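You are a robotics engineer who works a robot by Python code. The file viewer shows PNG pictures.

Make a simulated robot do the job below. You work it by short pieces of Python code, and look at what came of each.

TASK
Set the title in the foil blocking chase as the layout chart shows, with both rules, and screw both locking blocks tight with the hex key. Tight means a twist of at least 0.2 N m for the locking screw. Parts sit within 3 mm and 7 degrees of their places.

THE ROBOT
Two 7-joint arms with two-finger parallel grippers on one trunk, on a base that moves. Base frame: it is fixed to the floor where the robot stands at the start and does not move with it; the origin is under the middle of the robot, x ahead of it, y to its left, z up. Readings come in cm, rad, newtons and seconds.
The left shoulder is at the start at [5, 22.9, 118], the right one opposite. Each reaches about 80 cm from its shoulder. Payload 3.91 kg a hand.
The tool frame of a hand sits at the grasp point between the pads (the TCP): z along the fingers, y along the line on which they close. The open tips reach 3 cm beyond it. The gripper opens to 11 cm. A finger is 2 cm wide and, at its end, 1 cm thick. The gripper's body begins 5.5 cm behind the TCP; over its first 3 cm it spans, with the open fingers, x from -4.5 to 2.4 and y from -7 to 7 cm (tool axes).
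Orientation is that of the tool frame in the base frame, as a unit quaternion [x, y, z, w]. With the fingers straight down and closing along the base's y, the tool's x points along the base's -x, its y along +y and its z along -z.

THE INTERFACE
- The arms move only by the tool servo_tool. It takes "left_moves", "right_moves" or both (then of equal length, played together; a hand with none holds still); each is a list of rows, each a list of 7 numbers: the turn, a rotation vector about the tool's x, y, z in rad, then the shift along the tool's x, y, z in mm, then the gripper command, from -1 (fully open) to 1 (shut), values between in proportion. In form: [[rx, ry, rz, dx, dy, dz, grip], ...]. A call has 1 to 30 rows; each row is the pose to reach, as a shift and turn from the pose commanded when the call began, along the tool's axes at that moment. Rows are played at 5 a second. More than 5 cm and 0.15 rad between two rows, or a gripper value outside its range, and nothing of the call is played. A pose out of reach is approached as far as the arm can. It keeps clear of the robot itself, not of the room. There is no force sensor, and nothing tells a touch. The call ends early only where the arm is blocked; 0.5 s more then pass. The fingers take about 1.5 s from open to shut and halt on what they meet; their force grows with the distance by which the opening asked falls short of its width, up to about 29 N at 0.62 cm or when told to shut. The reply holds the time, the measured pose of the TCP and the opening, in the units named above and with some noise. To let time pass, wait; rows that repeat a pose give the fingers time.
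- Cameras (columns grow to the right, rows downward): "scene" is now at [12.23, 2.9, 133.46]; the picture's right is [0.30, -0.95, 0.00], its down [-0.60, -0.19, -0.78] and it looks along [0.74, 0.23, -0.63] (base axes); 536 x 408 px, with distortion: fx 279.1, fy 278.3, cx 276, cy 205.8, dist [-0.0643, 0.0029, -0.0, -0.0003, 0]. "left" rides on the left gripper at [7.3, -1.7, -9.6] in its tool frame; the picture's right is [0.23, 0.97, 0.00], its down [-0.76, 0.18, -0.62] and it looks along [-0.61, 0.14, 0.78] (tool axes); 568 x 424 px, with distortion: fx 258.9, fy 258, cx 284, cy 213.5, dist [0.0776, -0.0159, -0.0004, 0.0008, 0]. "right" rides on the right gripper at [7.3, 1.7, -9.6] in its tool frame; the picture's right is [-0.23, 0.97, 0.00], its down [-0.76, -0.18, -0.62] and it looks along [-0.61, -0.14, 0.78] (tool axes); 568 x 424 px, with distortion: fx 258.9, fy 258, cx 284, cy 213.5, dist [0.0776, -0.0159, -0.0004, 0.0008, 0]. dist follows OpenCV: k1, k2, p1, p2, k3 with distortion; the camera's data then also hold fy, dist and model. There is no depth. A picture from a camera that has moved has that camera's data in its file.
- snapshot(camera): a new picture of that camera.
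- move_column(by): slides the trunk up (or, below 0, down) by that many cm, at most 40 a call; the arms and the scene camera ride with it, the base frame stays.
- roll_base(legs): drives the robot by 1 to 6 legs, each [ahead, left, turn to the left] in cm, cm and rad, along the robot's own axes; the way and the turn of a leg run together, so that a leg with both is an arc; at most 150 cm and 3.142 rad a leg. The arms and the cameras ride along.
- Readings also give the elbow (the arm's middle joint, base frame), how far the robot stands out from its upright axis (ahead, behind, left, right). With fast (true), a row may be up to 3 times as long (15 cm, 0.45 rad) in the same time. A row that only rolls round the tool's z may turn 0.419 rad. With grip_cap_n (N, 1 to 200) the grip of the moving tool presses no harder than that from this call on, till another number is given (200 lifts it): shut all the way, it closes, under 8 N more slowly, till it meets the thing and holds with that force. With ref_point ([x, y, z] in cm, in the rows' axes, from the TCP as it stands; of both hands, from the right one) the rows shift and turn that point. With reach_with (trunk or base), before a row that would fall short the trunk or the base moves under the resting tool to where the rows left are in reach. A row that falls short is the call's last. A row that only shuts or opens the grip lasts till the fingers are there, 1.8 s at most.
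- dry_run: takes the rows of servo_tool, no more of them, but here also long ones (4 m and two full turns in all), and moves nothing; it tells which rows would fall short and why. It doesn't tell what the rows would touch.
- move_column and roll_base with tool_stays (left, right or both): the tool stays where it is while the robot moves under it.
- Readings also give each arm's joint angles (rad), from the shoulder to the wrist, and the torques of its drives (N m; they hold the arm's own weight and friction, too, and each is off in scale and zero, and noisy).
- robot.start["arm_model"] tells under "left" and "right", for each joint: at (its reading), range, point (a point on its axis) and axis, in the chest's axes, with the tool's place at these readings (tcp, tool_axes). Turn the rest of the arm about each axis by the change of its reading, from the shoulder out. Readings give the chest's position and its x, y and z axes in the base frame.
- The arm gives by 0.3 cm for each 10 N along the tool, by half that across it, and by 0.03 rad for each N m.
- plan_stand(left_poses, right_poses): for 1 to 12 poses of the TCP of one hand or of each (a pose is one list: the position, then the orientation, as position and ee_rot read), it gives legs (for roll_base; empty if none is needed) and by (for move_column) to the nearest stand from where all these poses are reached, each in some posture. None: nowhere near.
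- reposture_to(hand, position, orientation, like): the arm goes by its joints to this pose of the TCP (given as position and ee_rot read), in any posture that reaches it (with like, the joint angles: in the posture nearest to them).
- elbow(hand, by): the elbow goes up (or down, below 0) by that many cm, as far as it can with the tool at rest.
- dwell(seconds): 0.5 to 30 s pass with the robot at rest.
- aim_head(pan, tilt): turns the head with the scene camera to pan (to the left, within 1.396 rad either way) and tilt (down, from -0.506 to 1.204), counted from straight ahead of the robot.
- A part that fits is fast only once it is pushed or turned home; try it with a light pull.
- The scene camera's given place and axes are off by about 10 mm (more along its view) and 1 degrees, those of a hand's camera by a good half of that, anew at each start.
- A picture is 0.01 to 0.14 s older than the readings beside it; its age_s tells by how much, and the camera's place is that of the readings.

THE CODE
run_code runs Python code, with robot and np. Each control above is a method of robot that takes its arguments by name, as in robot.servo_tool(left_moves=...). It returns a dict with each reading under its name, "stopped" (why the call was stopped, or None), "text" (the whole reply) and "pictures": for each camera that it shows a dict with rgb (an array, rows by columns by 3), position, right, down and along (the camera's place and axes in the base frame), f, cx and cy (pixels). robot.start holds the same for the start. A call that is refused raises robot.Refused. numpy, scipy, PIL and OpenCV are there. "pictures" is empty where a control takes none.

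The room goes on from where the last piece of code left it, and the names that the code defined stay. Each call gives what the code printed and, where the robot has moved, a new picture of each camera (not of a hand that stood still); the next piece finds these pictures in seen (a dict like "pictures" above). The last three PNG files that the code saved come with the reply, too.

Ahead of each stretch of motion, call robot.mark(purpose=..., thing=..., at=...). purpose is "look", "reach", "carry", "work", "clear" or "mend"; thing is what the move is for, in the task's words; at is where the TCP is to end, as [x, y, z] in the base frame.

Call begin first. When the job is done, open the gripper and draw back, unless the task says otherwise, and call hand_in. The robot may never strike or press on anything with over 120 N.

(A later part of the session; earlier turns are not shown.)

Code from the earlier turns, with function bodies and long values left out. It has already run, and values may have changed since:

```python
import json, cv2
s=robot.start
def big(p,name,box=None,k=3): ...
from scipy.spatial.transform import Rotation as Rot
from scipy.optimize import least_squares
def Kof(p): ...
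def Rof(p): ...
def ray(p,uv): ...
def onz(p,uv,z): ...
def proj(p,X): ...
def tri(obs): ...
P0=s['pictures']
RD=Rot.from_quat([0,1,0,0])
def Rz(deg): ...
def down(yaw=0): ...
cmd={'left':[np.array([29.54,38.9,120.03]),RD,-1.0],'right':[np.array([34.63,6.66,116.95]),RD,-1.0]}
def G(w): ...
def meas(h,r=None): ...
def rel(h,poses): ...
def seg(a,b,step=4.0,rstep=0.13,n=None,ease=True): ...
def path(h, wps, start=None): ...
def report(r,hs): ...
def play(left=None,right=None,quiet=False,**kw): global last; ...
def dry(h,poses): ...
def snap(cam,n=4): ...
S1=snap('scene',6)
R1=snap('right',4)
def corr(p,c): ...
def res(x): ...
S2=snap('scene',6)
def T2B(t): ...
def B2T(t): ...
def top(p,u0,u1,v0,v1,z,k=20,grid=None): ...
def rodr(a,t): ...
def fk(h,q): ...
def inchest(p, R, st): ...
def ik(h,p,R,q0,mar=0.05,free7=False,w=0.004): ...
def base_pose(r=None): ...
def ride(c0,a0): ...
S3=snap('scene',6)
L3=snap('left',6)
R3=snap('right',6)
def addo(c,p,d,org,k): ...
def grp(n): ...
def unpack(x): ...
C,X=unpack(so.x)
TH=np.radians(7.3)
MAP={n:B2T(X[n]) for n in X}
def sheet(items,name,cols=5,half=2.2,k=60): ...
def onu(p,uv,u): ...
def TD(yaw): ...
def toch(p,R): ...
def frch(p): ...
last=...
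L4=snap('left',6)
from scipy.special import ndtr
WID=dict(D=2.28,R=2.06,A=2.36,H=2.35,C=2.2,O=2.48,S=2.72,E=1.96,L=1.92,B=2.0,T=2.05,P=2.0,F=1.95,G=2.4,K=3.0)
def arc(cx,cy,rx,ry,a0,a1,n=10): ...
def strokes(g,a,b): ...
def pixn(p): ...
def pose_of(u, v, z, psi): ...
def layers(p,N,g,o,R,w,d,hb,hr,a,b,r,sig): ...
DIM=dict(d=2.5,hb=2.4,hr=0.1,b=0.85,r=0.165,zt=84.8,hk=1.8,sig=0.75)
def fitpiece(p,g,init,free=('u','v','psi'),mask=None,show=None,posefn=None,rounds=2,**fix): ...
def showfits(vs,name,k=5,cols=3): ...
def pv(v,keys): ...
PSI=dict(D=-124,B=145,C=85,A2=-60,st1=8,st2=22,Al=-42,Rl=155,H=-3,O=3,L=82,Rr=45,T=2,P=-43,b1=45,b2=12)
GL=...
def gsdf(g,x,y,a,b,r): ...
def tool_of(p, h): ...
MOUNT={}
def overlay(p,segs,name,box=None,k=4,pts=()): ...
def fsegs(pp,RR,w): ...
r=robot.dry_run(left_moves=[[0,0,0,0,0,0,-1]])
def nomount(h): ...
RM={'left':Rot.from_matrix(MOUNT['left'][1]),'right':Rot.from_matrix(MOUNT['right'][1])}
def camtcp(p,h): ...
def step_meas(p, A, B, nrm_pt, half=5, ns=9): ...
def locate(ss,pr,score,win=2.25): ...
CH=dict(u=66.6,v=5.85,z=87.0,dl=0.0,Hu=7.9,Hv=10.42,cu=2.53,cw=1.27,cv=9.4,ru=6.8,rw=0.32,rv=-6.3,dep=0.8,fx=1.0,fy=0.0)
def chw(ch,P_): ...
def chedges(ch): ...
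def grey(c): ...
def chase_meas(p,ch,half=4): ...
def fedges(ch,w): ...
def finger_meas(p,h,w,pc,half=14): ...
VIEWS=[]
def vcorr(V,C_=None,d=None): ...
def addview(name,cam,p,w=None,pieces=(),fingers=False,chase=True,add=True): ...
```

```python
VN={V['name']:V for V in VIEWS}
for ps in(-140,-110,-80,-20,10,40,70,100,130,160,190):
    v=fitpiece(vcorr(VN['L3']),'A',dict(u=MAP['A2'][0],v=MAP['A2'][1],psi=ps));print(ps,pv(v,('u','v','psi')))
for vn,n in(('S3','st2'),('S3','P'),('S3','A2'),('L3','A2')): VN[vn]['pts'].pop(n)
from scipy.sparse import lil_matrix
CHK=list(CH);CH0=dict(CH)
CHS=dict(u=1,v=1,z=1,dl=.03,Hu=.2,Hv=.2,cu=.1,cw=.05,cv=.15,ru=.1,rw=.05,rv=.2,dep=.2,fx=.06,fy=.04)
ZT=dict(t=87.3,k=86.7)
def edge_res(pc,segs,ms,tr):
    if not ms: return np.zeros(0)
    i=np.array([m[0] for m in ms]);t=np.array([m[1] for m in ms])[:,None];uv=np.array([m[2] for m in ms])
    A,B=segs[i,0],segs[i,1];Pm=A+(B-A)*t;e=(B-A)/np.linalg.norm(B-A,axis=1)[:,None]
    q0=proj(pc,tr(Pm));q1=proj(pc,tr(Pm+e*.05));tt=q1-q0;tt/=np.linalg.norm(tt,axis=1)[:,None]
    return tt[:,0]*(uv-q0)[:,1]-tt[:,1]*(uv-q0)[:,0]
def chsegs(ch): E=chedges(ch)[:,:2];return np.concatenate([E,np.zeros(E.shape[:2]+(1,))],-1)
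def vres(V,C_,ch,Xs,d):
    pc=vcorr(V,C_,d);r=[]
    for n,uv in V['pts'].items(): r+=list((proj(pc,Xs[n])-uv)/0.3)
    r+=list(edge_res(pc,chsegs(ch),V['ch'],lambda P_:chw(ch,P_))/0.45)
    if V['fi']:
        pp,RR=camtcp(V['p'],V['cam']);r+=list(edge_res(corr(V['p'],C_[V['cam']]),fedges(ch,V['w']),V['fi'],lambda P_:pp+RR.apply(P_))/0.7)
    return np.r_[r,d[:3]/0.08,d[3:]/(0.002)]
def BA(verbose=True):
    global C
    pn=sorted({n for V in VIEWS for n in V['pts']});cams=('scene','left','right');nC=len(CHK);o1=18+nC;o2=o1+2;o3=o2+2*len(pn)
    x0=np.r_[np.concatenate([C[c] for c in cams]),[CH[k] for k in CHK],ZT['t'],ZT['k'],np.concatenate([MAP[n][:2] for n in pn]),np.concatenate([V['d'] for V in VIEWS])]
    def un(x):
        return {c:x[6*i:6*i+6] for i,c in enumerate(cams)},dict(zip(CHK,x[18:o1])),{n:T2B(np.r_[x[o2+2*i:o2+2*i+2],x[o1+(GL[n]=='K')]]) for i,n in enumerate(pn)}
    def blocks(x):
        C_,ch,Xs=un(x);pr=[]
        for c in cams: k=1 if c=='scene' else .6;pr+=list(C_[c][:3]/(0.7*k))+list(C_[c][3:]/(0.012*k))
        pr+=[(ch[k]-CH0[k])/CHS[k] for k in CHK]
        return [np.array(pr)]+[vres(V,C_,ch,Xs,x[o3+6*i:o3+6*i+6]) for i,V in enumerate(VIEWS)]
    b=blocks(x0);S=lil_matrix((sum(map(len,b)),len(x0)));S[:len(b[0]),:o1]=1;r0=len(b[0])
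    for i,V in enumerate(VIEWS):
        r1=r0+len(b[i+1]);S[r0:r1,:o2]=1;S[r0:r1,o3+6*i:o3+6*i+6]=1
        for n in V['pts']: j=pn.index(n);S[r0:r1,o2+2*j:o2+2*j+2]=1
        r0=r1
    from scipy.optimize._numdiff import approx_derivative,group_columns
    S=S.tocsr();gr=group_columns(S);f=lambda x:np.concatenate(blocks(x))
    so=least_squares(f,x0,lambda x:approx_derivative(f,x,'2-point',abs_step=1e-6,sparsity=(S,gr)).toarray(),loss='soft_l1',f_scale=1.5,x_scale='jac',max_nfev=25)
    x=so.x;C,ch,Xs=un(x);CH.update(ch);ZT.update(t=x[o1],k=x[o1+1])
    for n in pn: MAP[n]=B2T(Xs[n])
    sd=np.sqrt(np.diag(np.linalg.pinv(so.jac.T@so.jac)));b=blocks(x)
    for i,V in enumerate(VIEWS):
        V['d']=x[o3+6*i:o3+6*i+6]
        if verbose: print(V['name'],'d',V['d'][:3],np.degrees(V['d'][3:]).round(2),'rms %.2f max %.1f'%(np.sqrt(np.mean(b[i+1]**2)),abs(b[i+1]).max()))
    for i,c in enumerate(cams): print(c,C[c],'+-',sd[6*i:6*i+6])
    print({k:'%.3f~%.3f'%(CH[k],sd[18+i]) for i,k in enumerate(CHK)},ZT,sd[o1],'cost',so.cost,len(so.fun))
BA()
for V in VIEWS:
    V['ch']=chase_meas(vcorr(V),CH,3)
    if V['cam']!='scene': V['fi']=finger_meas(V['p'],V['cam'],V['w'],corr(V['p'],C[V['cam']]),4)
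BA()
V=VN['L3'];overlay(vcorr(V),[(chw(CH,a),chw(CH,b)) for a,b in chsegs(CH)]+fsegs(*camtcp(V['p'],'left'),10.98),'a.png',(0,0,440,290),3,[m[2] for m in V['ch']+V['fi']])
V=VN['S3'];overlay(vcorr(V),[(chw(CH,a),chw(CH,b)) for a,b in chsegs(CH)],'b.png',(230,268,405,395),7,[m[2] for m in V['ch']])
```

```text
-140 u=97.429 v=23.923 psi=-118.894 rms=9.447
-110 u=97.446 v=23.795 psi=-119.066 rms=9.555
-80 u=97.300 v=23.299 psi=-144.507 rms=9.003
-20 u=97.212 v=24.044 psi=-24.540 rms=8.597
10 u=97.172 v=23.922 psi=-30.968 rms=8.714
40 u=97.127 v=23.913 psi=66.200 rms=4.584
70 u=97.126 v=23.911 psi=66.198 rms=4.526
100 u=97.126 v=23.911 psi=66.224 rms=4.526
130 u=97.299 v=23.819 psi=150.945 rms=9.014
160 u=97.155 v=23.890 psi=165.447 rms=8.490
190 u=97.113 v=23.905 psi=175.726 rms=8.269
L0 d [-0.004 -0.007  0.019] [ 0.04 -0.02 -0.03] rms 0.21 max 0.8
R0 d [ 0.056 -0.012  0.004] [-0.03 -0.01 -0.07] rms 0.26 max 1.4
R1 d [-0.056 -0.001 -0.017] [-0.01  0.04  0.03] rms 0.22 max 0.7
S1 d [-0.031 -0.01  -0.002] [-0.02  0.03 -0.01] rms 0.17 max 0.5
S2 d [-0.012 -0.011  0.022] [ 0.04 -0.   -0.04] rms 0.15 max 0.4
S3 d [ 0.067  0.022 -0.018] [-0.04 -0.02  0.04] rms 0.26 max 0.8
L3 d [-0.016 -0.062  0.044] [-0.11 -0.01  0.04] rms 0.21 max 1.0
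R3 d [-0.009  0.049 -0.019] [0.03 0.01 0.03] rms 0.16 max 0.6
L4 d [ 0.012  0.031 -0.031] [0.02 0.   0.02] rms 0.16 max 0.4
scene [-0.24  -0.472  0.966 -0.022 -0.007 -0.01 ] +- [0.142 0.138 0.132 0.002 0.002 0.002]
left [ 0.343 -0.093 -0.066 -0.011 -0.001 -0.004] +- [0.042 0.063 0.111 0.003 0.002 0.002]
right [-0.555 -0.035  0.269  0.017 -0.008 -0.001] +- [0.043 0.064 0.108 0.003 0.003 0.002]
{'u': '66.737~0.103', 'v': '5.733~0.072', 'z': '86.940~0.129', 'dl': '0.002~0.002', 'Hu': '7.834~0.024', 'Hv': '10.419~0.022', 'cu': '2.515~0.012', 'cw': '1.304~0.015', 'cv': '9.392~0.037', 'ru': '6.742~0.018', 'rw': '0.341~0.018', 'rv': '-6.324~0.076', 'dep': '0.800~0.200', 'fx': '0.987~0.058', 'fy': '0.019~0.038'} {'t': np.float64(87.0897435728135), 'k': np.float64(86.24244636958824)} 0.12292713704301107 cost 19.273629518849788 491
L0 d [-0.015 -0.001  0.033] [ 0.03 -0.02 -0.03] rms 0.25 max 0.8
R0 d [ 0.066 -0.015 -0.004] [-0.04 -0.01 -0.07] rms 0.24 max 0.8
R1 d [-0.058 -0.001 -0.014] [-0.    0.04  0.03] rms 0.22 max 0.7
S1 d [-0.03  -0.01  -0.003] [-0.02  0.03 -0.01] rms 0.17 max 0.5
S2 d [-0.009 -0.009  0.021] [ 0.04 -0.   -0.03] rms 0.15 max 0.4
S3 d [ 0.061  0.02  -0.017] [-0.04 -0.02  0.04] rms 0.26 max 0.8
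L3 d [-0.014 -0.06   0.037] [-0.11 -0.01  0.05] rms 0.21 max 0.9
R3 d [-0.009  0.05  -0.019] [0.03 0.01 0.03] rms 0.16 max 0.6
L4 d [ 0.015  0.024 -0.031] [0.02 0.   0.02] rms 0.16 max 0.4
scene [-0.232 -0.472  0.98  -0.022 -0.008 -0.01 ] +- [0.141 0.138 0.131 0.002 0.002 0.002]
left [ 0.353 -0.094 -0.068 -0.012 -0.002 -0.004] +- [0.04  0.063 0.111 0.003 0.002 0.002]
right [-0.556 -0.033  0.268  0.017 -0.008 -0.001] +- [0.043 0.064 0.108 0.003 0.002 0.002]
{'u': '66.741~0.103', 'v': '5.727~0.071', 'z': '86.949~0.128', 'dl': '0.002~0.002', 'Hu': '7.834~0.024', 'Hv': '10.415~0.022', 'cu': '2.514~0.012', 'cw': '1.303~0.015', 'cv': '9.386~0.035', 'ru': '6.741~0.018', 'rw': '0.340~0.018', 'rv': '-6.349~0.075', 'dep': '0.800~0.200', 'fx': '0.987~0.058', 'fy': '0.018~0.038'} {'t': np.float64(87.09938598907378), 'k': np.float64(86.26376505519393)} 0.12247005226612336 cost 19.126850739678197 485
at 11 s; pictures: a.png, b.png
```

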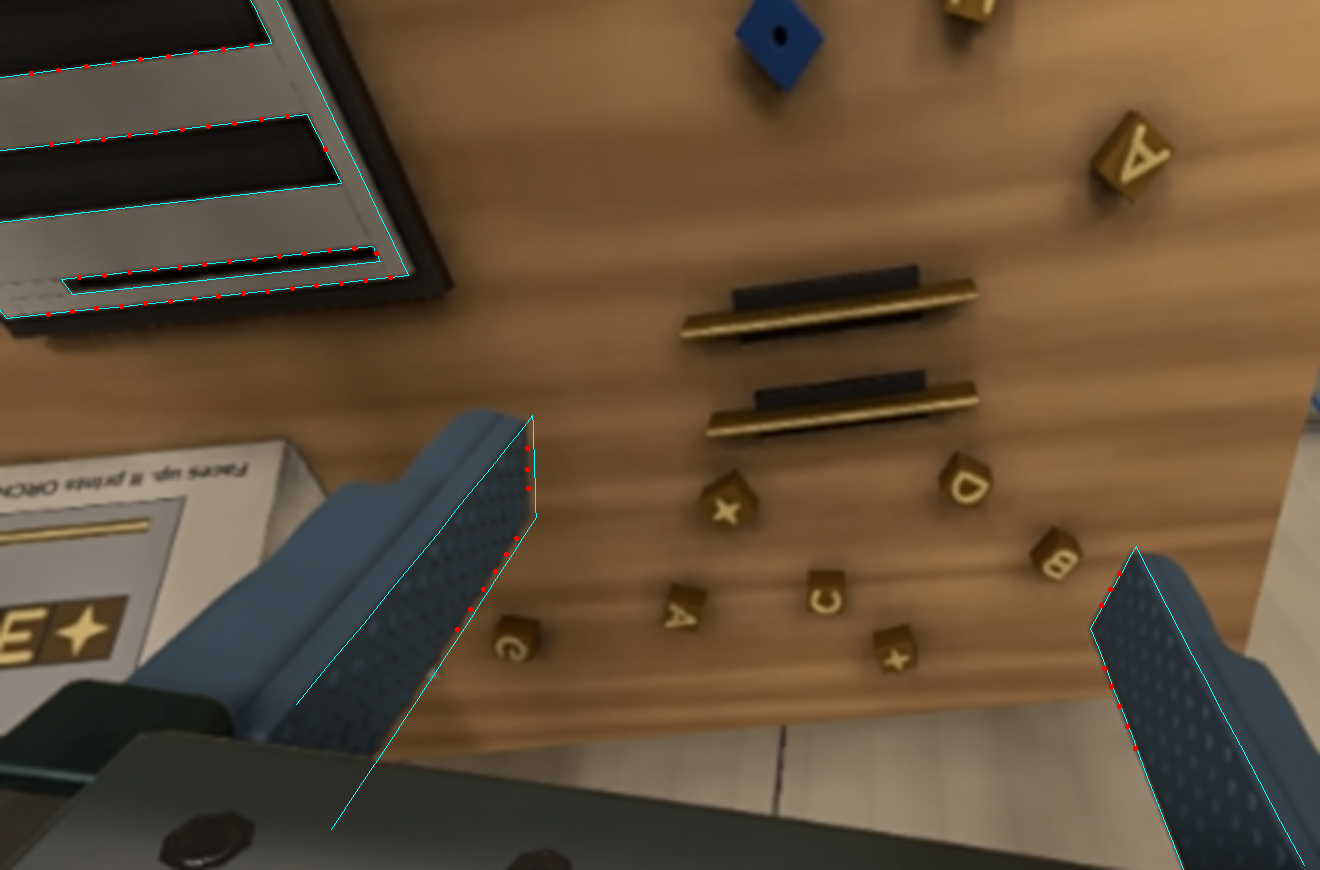

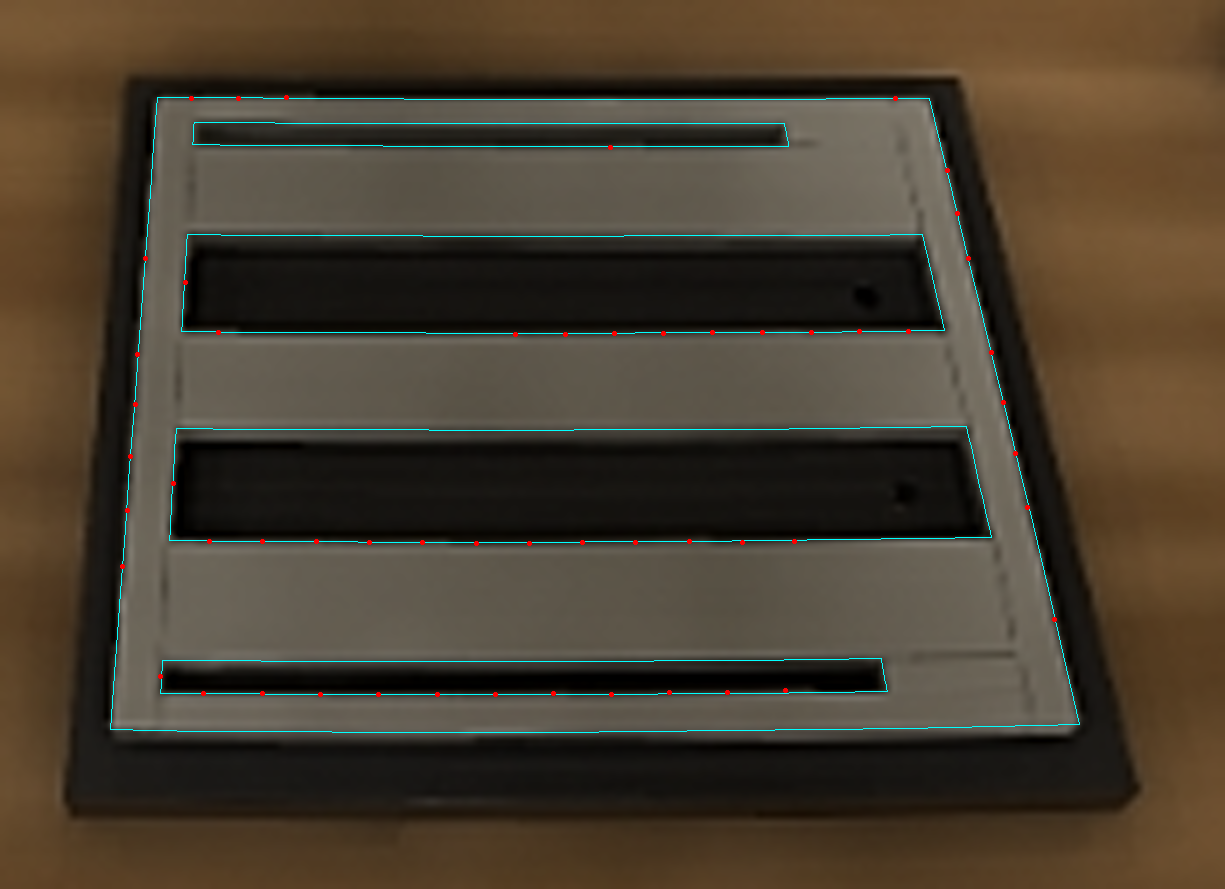

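```python
DIM.update(zt=ZT['t']-2.3,hk=1.46)
PSI.update(A2=66,O=4.5,T=1,Rl=159.5,b1=-48.7,b2=14.3,st2=23.8,B=143,H=-3.4,D=-125.6);MAP['A2']=np.array([97.1,23.85,87.1])
OFF={'left':np.zeros(3),'right':np.zeros(3)}   # true TCP (by pictures) minus commanded
def truetcp(V):
    pp,RR=camtcp(V['p'],V['cam']);return pp+V['d'][:3],Rot.from_rotvec(V['d'][3:])*RR
def hold(n=1): return (None,None,None,dict(n=n))
V=VN['L4'];OFF['left']=truetcp(V)[0]-cmd['left'][0];print(OFF,MAP['D'])
def grasp_pose(n,cam_left=True,dz=1.9):
    w=WID[GL[n]];sh=max(0,1.25-w/2);a=np.radians(PSI[n]-90)
    return T2B([MAP[n][0]+sh*np.cos(a),MAP[n][1]+sh*np.sin(a),MAP[n][2]+dz]),TD(PSI[n]+(-90 if cam_left else 90))
gp,gR=grasp_pose('D',False);gp=gp-OFF['left']
robot.mark(purpose='reach',thing='type D',at=gp.tolist())
play(left=path('left',[(gp+[0,0,2.5],gR,G(4.2),dict(n=6)),(gp,gR,G(4.0),dict(n=3))]))
V=addview('L5','left',snap('left',4),last['left_gripper_width'],fingers=True,add=False)
print(B2T(truetcp(V)[0]),B2T(gp+OFF['left']))
big(V['p'],'a.png',(180,100,400,280),5)
```

```text
{'left': array([0.168, 0.054, 0.049]), 'right': array([0., 0., 0.])} [89.634 43.696 87.099]
left pos [82.96 54.78 88.91] err [-0.13   0.051 -0.04 ] roterr deg [-0.11  0.03 -0.19] w 4.0 q [1.438, 1.342, -1.73, 1.518, 1.559, -1.283, -0.086]
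L5 0 5 {}
[89.332 43.851 88.807] [89.544 43.76  88.999]
at 14 s; pictures: scene, left, a.png
```

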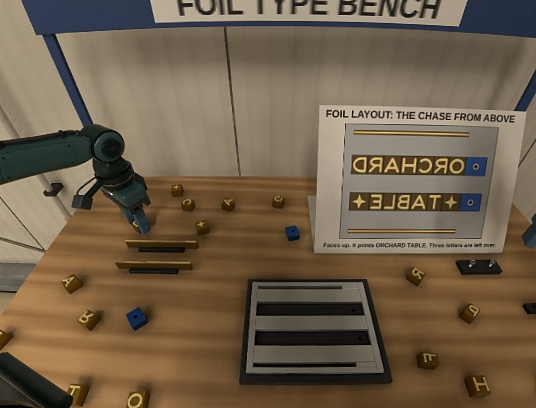

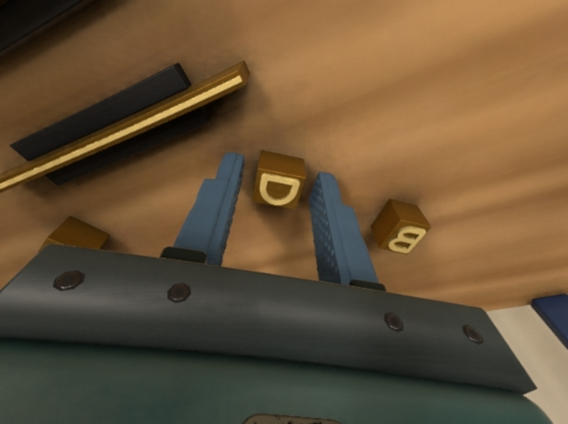

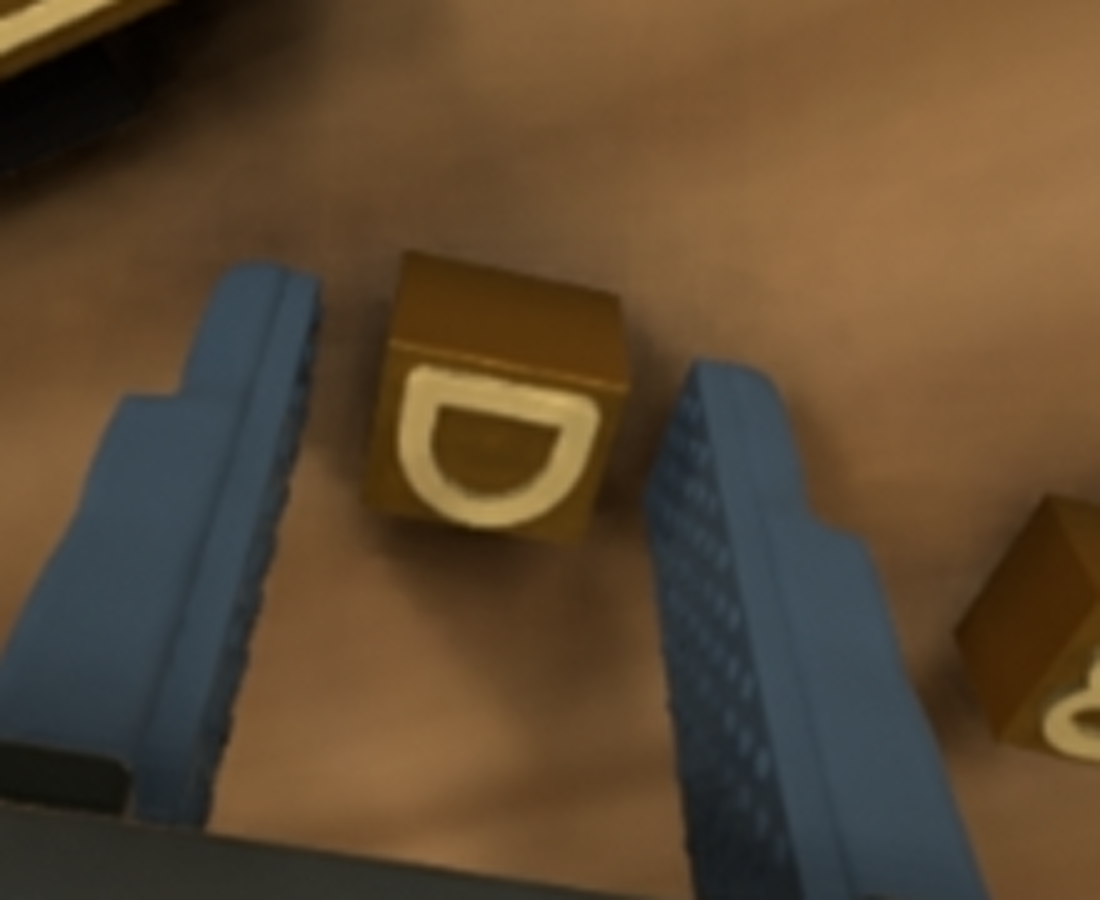

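```python
def notblue(p):
    I=p['rgb'].astype(int);m=(I[...,2]>I[...,0]-8).astype(np.uint8);return cv2.dilate(m,np.ones((5,5),np.uint8))==0
fr=('u','v','psi','w','d','hb','hr','a','b','r','sig');vs=[]
for n in('D','B'):
    v=fitpiece(vcorr(V),GL[n],dict(u=MAP[n][0],v=MAP[n][1],psi=PSI[n]),fr,mask=notblue(V['p']));print(n,pv(v,fr));vs.append(v);V['pts'][n]=v['uv']
VIEWS.append(V);BA();showfits(vs,'a.png',6)
play(left=path('left',[(None,None,1.0,dict(n=1))]))
Lg=snap('left',4);big(Lg,'b.png',(180,100,400,280),5);print(B2T(camtcp(Lg,'left')[0]))
```

```text
D u=89.452 v=43.774 psi=-125.027 w=2.206 d=2.502 hb=1.969 hr=0.175 a=0.742 b=0.823 r=0.187 sig=0.666 rms=5.597
B u=95.314 v=49.373 psi=142.051 w=1.436 d=2.301 hb=2.591 hr=0.310 a=0.936 b=0.780 r=0.187 sig=0.831 rms=12.473
L0 d [-0.011  0.003  0.058] [ 0.04 -0.06 -0.04] rms 0.31 max 0.8
R0 d [ 0.058 -0.02   0.002] [-0.05 -0.01 -0.07] rms 0.24 max 0.7
R1 d [-0.047  0.007 -0.012] [-0.    0.03  0.04] rms 0.19 max 0.6
S1 d [-0.024 -0.008 -0.003] [-0.02  0.03 -0.01] rms 0.16 max 0.5
S2 d [-0.012 -0.016  0.02 ] [ 0.02 -0.   -0.04] rms 0.15 max 0.3
S3 d [ 0.055  0.027 -0.015] [-0.03 -0.01  0.05] rms 0.29 max 0.8
L3 d [-0.027 -0.05   0.045] [-0.07 -0.02  0.03] rms 0.29 max 1.4
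R3 d [-0.017  0.071 -0.014] [0.05 0.01 0.03] rms 0.21 max 0.9
L4 d [-0.071  0.043 -0.002] [ 0.06  0.01 -0.04] rms 0.72 max 2.0
L5 d [ 0.145 -0.051 -0.089] [-0.11  0.08  0.11] rms 2.32 max 7.8
scene [-0.237 -0.488  0.904 -0.022 -0.008 -0.01 ] +- [0.141 0.136 0.113 0.002 0.002 0.002]
left [ 0.334 -0.046 -0.135 -0.009 -0.001 -0.005] +- [0.037 0.062 0.083 0.003 0.002 0.002]
right [-0.576 -0.022  0.208  0.017 -0.007 -0.001] +- [0.043 0.064 0.08  0.003 0.002 0.002]
{'u': '66.674~0.095', 'v': '5.770~0.068', 'z': '87.030~0.108', 'dl': '0.003~0.002', 'Hu': '7.829~0.023', 'Hv': '10.410~0.021', 'cu': '2.513~0.012', 'cw': '1.302~0.014', 'cv': '9.381~0.034', 'ru': '6.737~0.018', 'rw': '0.340~0.018', 'rv': '-6.344~0.075', 'dep': '0.800~0.200', 'fx': '0.994~0.057', 'fy': '0.042~0.026'} {'t': np.float64(87.18090897082293), 'k': np.float64(86.33934173442677)} 0.1000394507514406 cost 41.804546528282046 500
left pos [82.96 54.78 88.93] err [-0.13   0.051 -0.02 ] roterr deg [-0.11  0.03 -0.19] w 2.48 q [1.438, 1.342, -1.73, 1.518, 1.559, -1.283, -0.086]
[89.335 43.859 88.819]
at 14 s; pictures: scene, left, a.png, b.png
```

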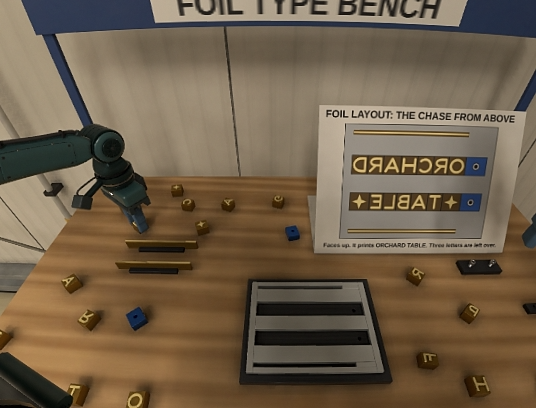

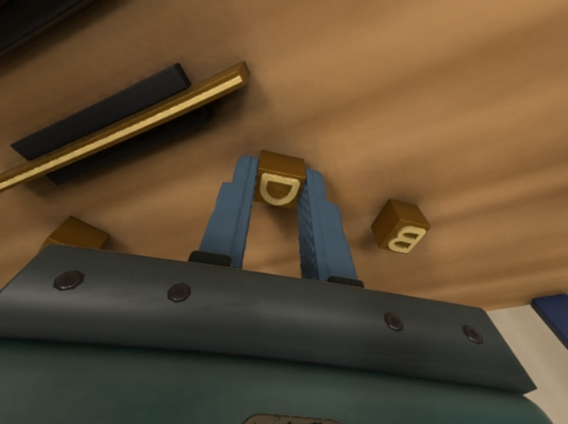

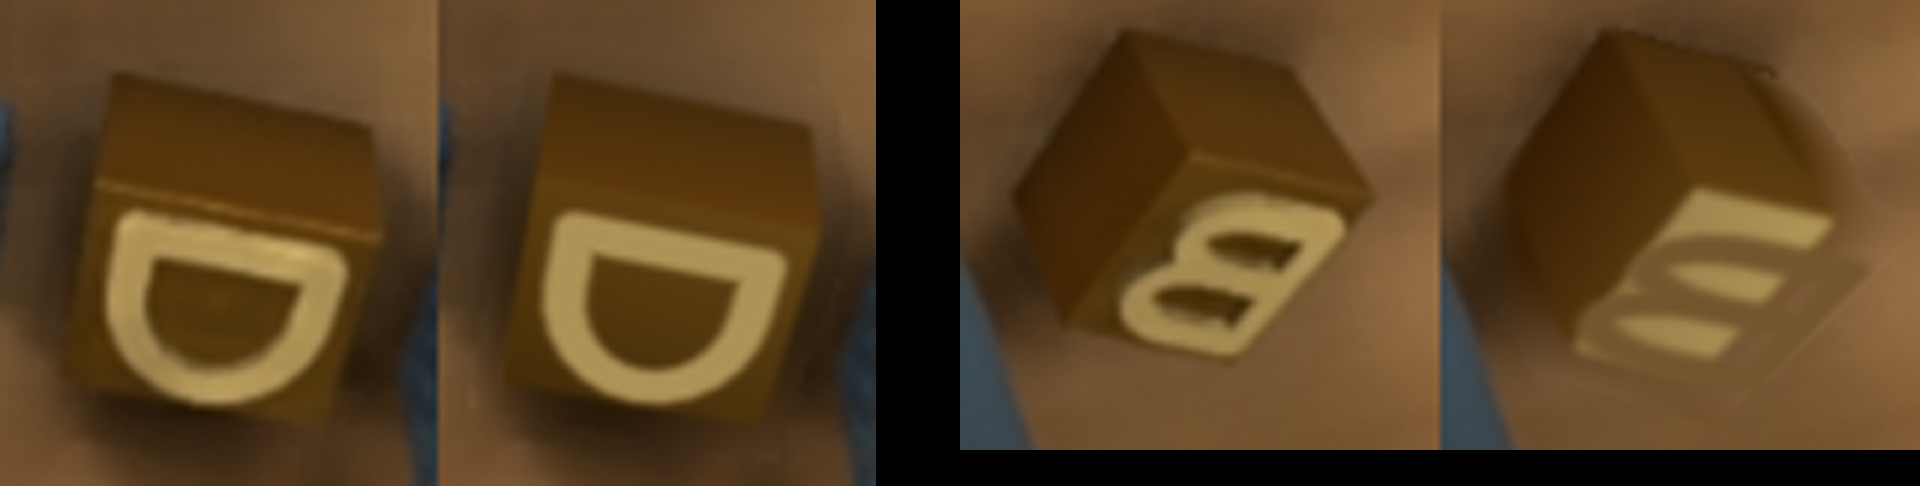

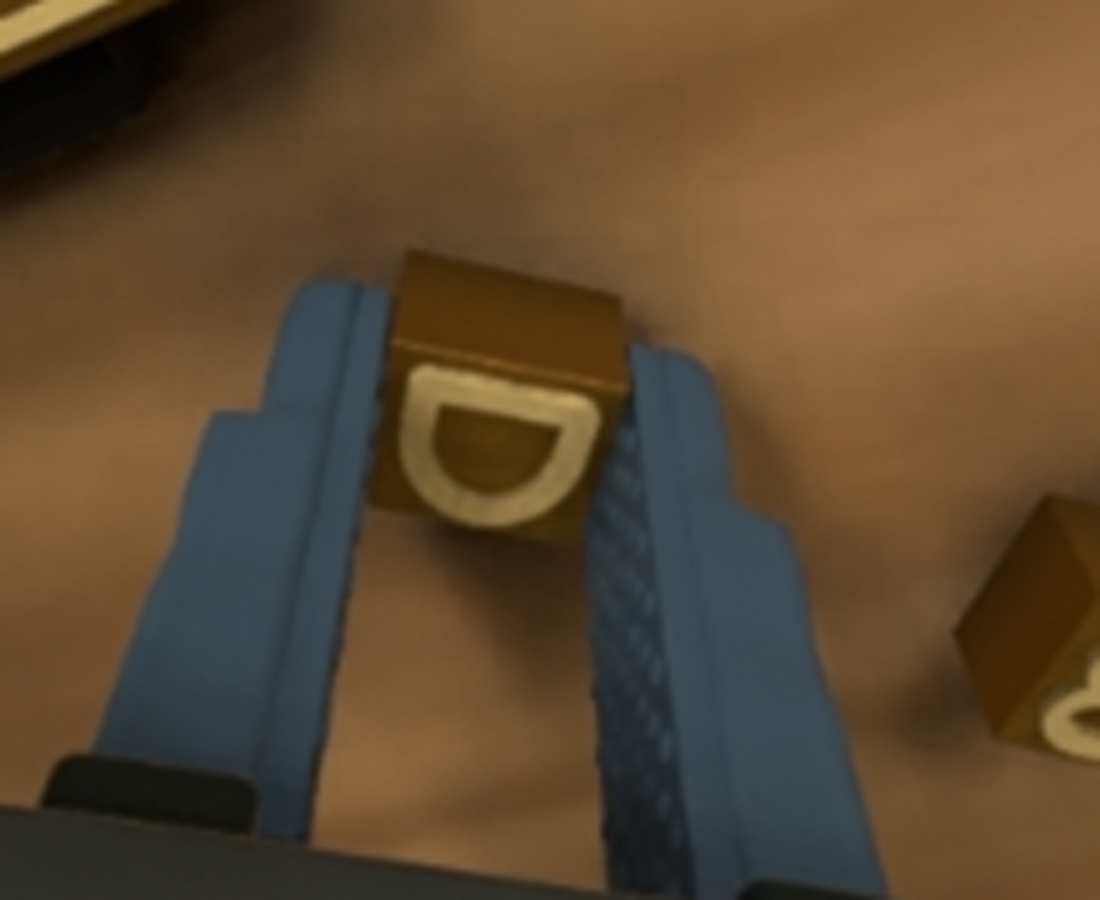

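```python
def coarse(p,g,init,posefn=None,keys=('u','v'),rng=0.8,mask=None):
    v=dict(DIM);v.update(w=WID[g],a=WID[g]/2-.4)
    if g=='K': v.update(hb=DIM['hk'],hr=0)
    v.update(init);posefn=posefn or (lambda v:pose_of(v['u'],v['v'],v['zt'],v['psi']))
    o,R=posefn(v);c=proj(p,o+R.apply([0,0,v['hb']]));sc=p['f']/((o-p['position'])@p['along']);m=int(sc*1.9)+2;k=int(sc*rng*1.3)+1
    x0,y0=(c-m).round().astype(int);H_,W_=p['rgb'].shape[:2]
    if x0<0 or y0<0 or x0+2*m>=W_ or y0+2*m>=H_: return init
    _,sil,cov,gl=layers(p,pixn(p)[y0:y0+2*m,x0:x0+2*m],g,o,R,v['w'],v['d'],v['hb'],v['hr'],v['a'],v['b'],v['r'],1.0)
    I=cv2.copyMakeBorder(p['rgb'],k,k,k,k,cv2.BORDER_REPLICATE)[y0:y0+2*m+2*k,x0:x0+2*m+2*k].astype(np.float32)
    if g=='K': F=I[...,2]-I[...,0];T=sil*(1-.5*gl)
    else: F=I[...,1];T=gl*1.6-0.45*sil*(1-gl)
    mt=cv2.matchTemplate(F,T.astype(np.float32),cv2.TM_CCOEFF_NORMED);j=np.unravel_index(mt.argmax(),mt.shape);sh=np.array([j[1]-k,j[0]-k])
    def f(x):
        vv=dict(v);vv.update(zip(keys,x));o,R=posefn(vv);return proj(p,o+R.apply([0,0,v['hb']]))-c-sh
    out=dict(init);out.update(zip(keys,least_squares(f,[v[k_] for k_ in keys]).x));return out
def fitp(V,n,free=('u','v','psi'),**fix):
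    pc=vcorr(V);init=coarse(pc,GL[n],dict(u=MAP[n][0],v=MAP[n][1],psi=PSI[n]))
    return fitpiece(pc,GL[n],init,free,mask=notblue(pc) if GL[n]!='K' else None,rounds=1,**fix)
V['d']=np.zeros(6);V['pts'].pop('B');BA(False);vs=[]
for n in('D','B'):
    v=fitp(V,n,fr);print(n,pv(v,fr));vs.append(v)
DIM.update(hb=2.05,hr=0.15,r=0.18,b=0.835);DIM['zt']=ZT['t']-2.2
for W in VIEWS:
    for n in list(W['pts'])+(['B'] if W is V else []):
        v=fitp(W,n);W['pts'][n]=v['uv'];W['fits'][n]=v
        if v['rms']>9: print(W['name'],n,v['rms'])
BA();showfits(vs,'a.png',5)
def inhand(p,h,g,sgn,free=('x','y','psi'),**init):
    # sgn=+1: letter up along tool +y ; piece origin (bottom centre) at tool (x,y,z)
    pc=corr(p,C[h]);pp,RR=camtcp(p,h)
    pf=lambda v:(pp+RR.apply([v['x'],v['y'],v['z']]),RR*Rot.from_rotvec(np.radians([v['rx'],v['ry'],0]))*Rot.from_euler('z',v['psi'],degrees=True)*(RD if sgn>0 else RD*Rz(180)))
    i0=dict(x=0,y=0,z=4.1,psi=0,rx=0,ry=0);i0.update(init);i0=coarse(pc,g,i0,pf,('x','y'),0.6)
    v=fitpiece(pc,g,i0,free,mask=notblue(pc) if g!='K' else None,posefn=pf,rounds=1);v['pf']=pf;return v
for f_ in[('x','y','psi'),('x','y','z','psi'),('x','y','z','psi','w','hb','hr','a')]:
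    v=inhand(Lg,'left','D',-1,f_);print(pv(v,f_))
showfits([v],'b.png',6);print(truetcp(V)[0][2]-DIM['zt'])
```

```text
scene [-0.22  -0.441  0.92  -0.022 -0.008 -0.01 ] +- [0.141 0.137 0.113 0.002 0.002 0.002]
left [ 0.325 -0.047 -0.139 -0.009 -0.    -0.005] +- [0.036 0.061 0.083 0.003 0.002 0.002]
right [-0.565 -0.022  0.212  0.018 -0.008 -0.002] +- [0.043 0.064 0.08  0.003 0.002 0.002]
{'u': '66.664~0.093', 'v': '5.758~0.068', 'z': '86.945~0.108', 'dl': '0.003~0.002', 'Hu': '7.836~0.023', 'Hv': '10.416~0.021', 'cu': '2.513~0.011', 'cw': '1.301~0.014', 'cv': '9.384~0.034', 'ru': '6.740~0.018', 'rw': '0.338~0.018', 'rv': '-6.339~0.075', 'dep': '0.800~0.200', 'fx': '0.988~0.058', 'fy': '0.042~0.026'} {'t': np.float64(87.09250644492761), 'k': np.float64(86.25339974991495)} 0.10104390041170697 cost 22.20376751472231 498
D u=89.584 v=43.722 psi=-124.696 w=2.222 d=2.533 hb=1.992 hr=0.180 a=0.748 b=0.831 r=0.189 sig=0.665 rms=5.634
B u=95.706 v=49.498 psi=142.425 w=1.984 d=2.450 hb=2.168 hr=0.149 a=0.636 b=0.848 r=0.189 sig=0.845 rms=6.719
S3 B 9.120326746128299
S3 Rl 9.48616893285446
L0 d [-0.02  -0.004  0.051] [ 0.01 -0.04 -0.03] rms 0.24 max 0.7
R0 d [ 0.058 -0.016 -0.009] [-0.04 -0.   -0.07] rms 0.23 max 0.7
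R1 d [-0.059 -0.002 -0.016] [-0.    0.03  0.03] rms 0.23 max 0.7
S1 d [-0.03  -0.008  0.001] [-0.01  0.03 -0.01] rms 0.16 max 0.5
S2 d [-0.012 -0.017  0.016] [ 0.02  0.   -0.04] rms 0.13 max 0.3
S3 d [ 0.061  0.027 -0.016] [-0.02 -0.02  0.06] rms 0.26 max 0.8
L3 d [-0.019 -0.06   0.023] [-0.1  -0.01  0.04] rms 0.23 max 0.8
R3 d [-0.009  0.061 -0.037] [0.04 0.01 0.04] rms 0.22 max 0.8
L4 d [-0.057  0.05  -0.058] [0.03 0.03 0.02] rms 0.31 max 0.7
L5 d [ 0.121 -0.025  0.044] [-0.01 -0.   -0.  ] rms 0.51 max 1.5
scene [-0.223 -0.445  0.912 -0.022 -0.008 -0.01 ] +- [0.141 0.135 0.113 0.002 0.002 0.002]
left [ 0.325 -0.046 -0.138 -0.009 -0.    -0.005] +- [0.036 0.061 0.082 0.003 0.002 0.002]
right [-0.567 -0.022  0.211  0.018 -0.008 -0.002] +- [0.043 0.064 0.08  0.003 0.002 0.002]
{'u': '66.666~0.094', 'v': '5.761~0.067', 'z': '86.959~0.105', 'dl': '0.003~0.002', 'Hu': '7.834~0.023', 'Hv': '10.416~0.021', 'cu': '2.513~0.011', 'cw': '1.301~0.014', 'cv': '9.385~0.034', 'ru': '6.739~0.018', 'rw': '0.339~0.018', 'rv': '-6.341~0.075', 'dep': '0.800~0.200', 'fx': '0.988~0.058', 'fy': '0.042~0.026'} {'t': np.float64(87.09957078642887), 'k': np.float64(86.31043608404762)} 0.09738324885838655 cost 21.511225192277756 500
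x=-0.165 y=0.011 psi=0.731 rms=10.205
x=-0.240 y=0.028 z=4.213 psi=0.484 rms=10.201
x=-0.236 y=0.031 z=4.217 psi=0.111 w=2.220 hb=2.039 hr=0.165 a=0.759 rms=9.940
3.9582290298063327
at 14 s; pictures: a.png, b.png
```

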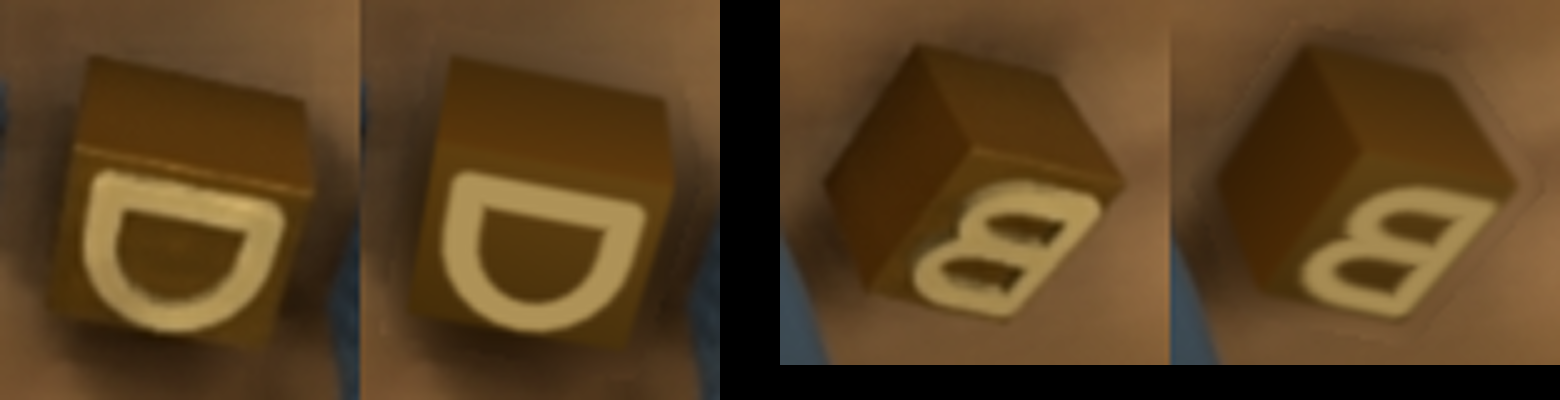

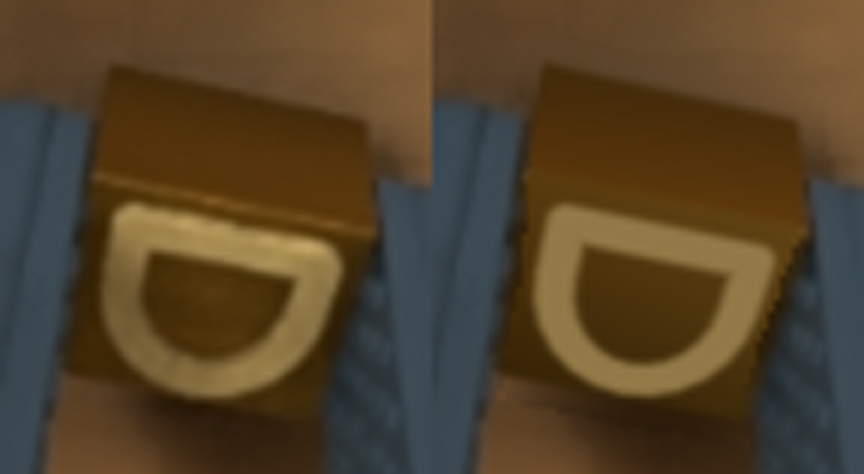

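```python
def slot(line,vpos,z): return chw(CH,[CH['cu']*line,vpos,z])
CY=lambda: np.degrees(CH['dl'])
tgt=slot(1,CH['cv']-1.11-0.15-0.2,0.6+4.05);print(B2T(tgt))
p0=cmd['left'][0]
for mid in([82,33,96],[85,25,95],[84,18,93]):
    wp=[(p0+[0,0,5],TD(-35.6),1),(T2B(mid),TD(-140),1),(tgt+[2,0,2],TD(-240),1),(tgt,TD(-270),1),(tgt-[0,0,1.5],TD(-270),1)]
    print(dry('left',wp))
q,ok,pt=ik('left',*toch(tgt+[0,0,3],TD(-270)),np.array([2.0,0.6,-2.3,2.2,1.5,-1.0,-2.8]),mar=0.12);print(q,ok,pt[3]);qP=q
q0,ok,pt=ik('left',*toch(p0+[0,0,6],cmd['left'][1]),np.array(last['left_joint angles']))
print([ (B2T(frch(fk('left',q0+(q-q0)*t)[0])).round(1).tolist(),round(np.degrees(np.arccos(-fk('left',q0+(q-q0)*t)[1][2,2])))) for t in np.linspace(0,1,6)])
```

```text
[69.157 13.693 91.609]
left hand would fall short: row 3, 4, 5 (row 3: joint 6, 7 at its end (1 is at the shoulder); short by 2.8 cm and 0.559 rad; another posture of the arm reaches the last pose; with reach_with the robot looks for a place from which the rows are in reach)
left hand would fall short: row 3, 4, 5 (row 3: joint 6, 7 at its end (1 is at the shoulder); short by 2.3 cm and 0.559 rad; another posture of the arm reaches the last pose; with reach_with the robot looks for a place from which the rows are in reach)
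left hand would fall short: row 3, 4, 5 (row 3: joint 6, 7 at its end (1 is at the shoulder); short by 1.8 cm and 0.576 rad; another posture of the arm reaches the last pose; with reach_with the robot looks for a place from which the rows are in reach)
[ 1.866  0.706 -2.053  2.227  1.573 -1.211 -2.882] False [28.952 41.647  6.306]
[([89.4, 43.7, 95.0], 0), ([88.4, 34.2, 95.0], 2), ([85.4, 26.0, 95.1], 3), ([80.7, 19.6, 95.2], 3), ([75.0, 15.4, 95.0], 2), ([69.0, 13.6, 94.6], 0)]
at 14 s; pictures: scene
```

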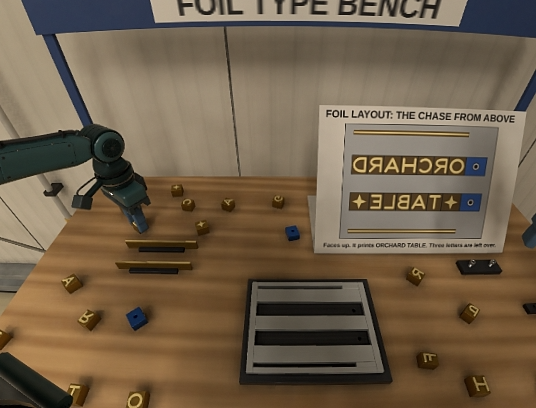

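```python
def rel(h,poses):
    p0,R0,_=cmd[h];out=[];prev=np.zeros(3)
    for p,R,g in poses:
        rv=(R0.inv()*R).as_rotvec();a=np.linalg.norm(rv)
        if a>1e-6:
            c=[rv/a*(a+2*np.pi*k) for k in(-1,0,1)];rv=min(c,key=lambda x:np.linalg.norm(x-prev))
        prev=rv;out.append(list(map(float,np.r_[rv,R0.inv().apply(p-p0)*10,g])))
    return out
for mid in([82,33,96],[85,25,95]):
    wp=[(p0+[0,0,5],TD(-35.6),1),(T2B(mid),TD(-140),1),(tgt+[2,0,2],TD(-240),1),(tgt,TD(-270),1),(tgt-[0,0,1.5],TD(-270),1),(tgt-[0,0,1.5],TD(-272),1),(tgt-[0,0,1.5],TD(-275),1)]
    print(dry('left',wp))
```

```text
every row is in reach
every row is in reach
at 14 s; pictures: scene
```

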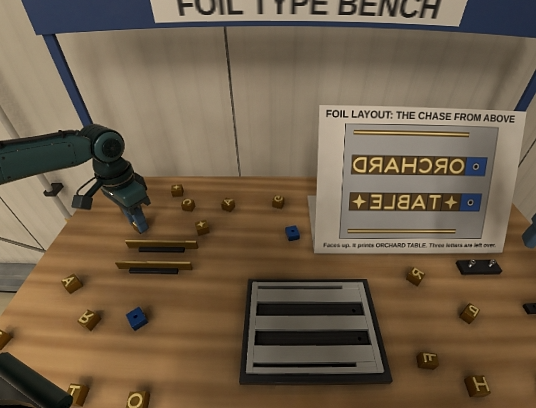

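```python
YAW={'left':-35.6,'right':np.degrees(-0.2312-TH)}
from scipy.ndimage import gaussian_filter1d
RSTEP=[0.24]
def timed(Q,step,rstep,ramp=2.0):
    # Q: dense array of (x,y,z,yaw deg); returns indices sampled at even pace with eased ends
    dq=np.diff(Q,axis=0);c=np.maximum(np.linalg.norm(dq[:,:3],axis=1)/step,np.abs(np.radians(dq[:,3]))/rstep);S=np.r_[0,np.cumsum(c)]
    n=int(np.ceil(S[-1]+ramp));n=max(n,2);tt=(np.arange(n)+.5);w=np.minimum(1,np.minimum(tt,n-tt)/ramp+.05);sv=np.cumsum(w)/w.sum()*S[-1]
    return np.stack([np.interp(sv,S,Q[:,i]) for i in range(Q.shape[1])],1)
def flypath(h,p1,yaw1,zc,g1=None,via=None,step=3.5,rad=2.0):
    p0,_,g0=cmd[h];y0=YAW[h];g1=g0 if g1 is None else g1
    K=[np.r_[p0,y0,g0],np.r_[p0[:2],max(zc,p0[2]),y0,g0]]
    if via is not None: K.append(np.r_[via[:2],zc,(y0+yaw1)/2,(g0+g1)/2])
    K+=[np.r_[p1[:2],max(zc,p1[2]),yaw1,g1],np.r_[p1,yaw1,g1]];K=np.array(K)
    S=np.r_[0,np.cumsum(np.linalg.norm(np.diff(K[:,:3],axis=0),axis=1)+1e-6)];ss=np.linspace(0,S[-1],600)
    Q=np.stack([np.interp(ss,S,K[:,i]) for i in range(5)],1);sg=rad/2/(ss[1]);k=int(4*sg)+1
    Q=gaussian_filter1d(np.r_[np.repeat(Q[:1],k,0),Q,np.repeat(Q[-1:],k,0)],sg,axis=0,mode='nearest')
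    return [(q[:3],TD(q[3]),float(np.clip(q[4],-1,1))) for q in timed(Q,step,RSTEP[0])]
def fly(h,p1,yaw1,zc,g1=None,**kw):
    try: r=play(**{h:flypath(h,p1,yaw1,zc,g1,**kw)})
    except robot.Refused as e:
        print('refused',e);RSTEP[0]=0.14;r=play(**{h:flypath(h,p1,yaw1,zc,g1,**kw)})
    YAW[h]=yaw1;return r
OFF['left']=np.array([0.08,0.08,-0.05])
robot.mark(purpose='carry',thing='type D',at=(tgt-[0,0,1.35]).tolist())
fly('left',tgt-OFF['left']+[0,0,0.2],-270+CY(),94.5)
V=addview('L6','left',snap('left',4),last['left_gripper_width'],add=False)
overlay(vcorr(V),[(chw(CH,a),chw(CH,b)) for a,b in chsegs(CH)],'a.png',(60,0,500,280),3,[m[2] for m in V['ch']])
```

```text
refused row 3 steps farther than a row can; nothing moved
left pos [66.77 22.39 91.83] err [-0.006  0.101 -0.029] roterr deg [ 0.    0.   -0.01] w 2.48 q [1.532, 0.766, -1.799, 2.204, 1.395, -1.382, -2.892]
L6 26 0 {}
at 22 s; pictures: scene, left, a.png
```

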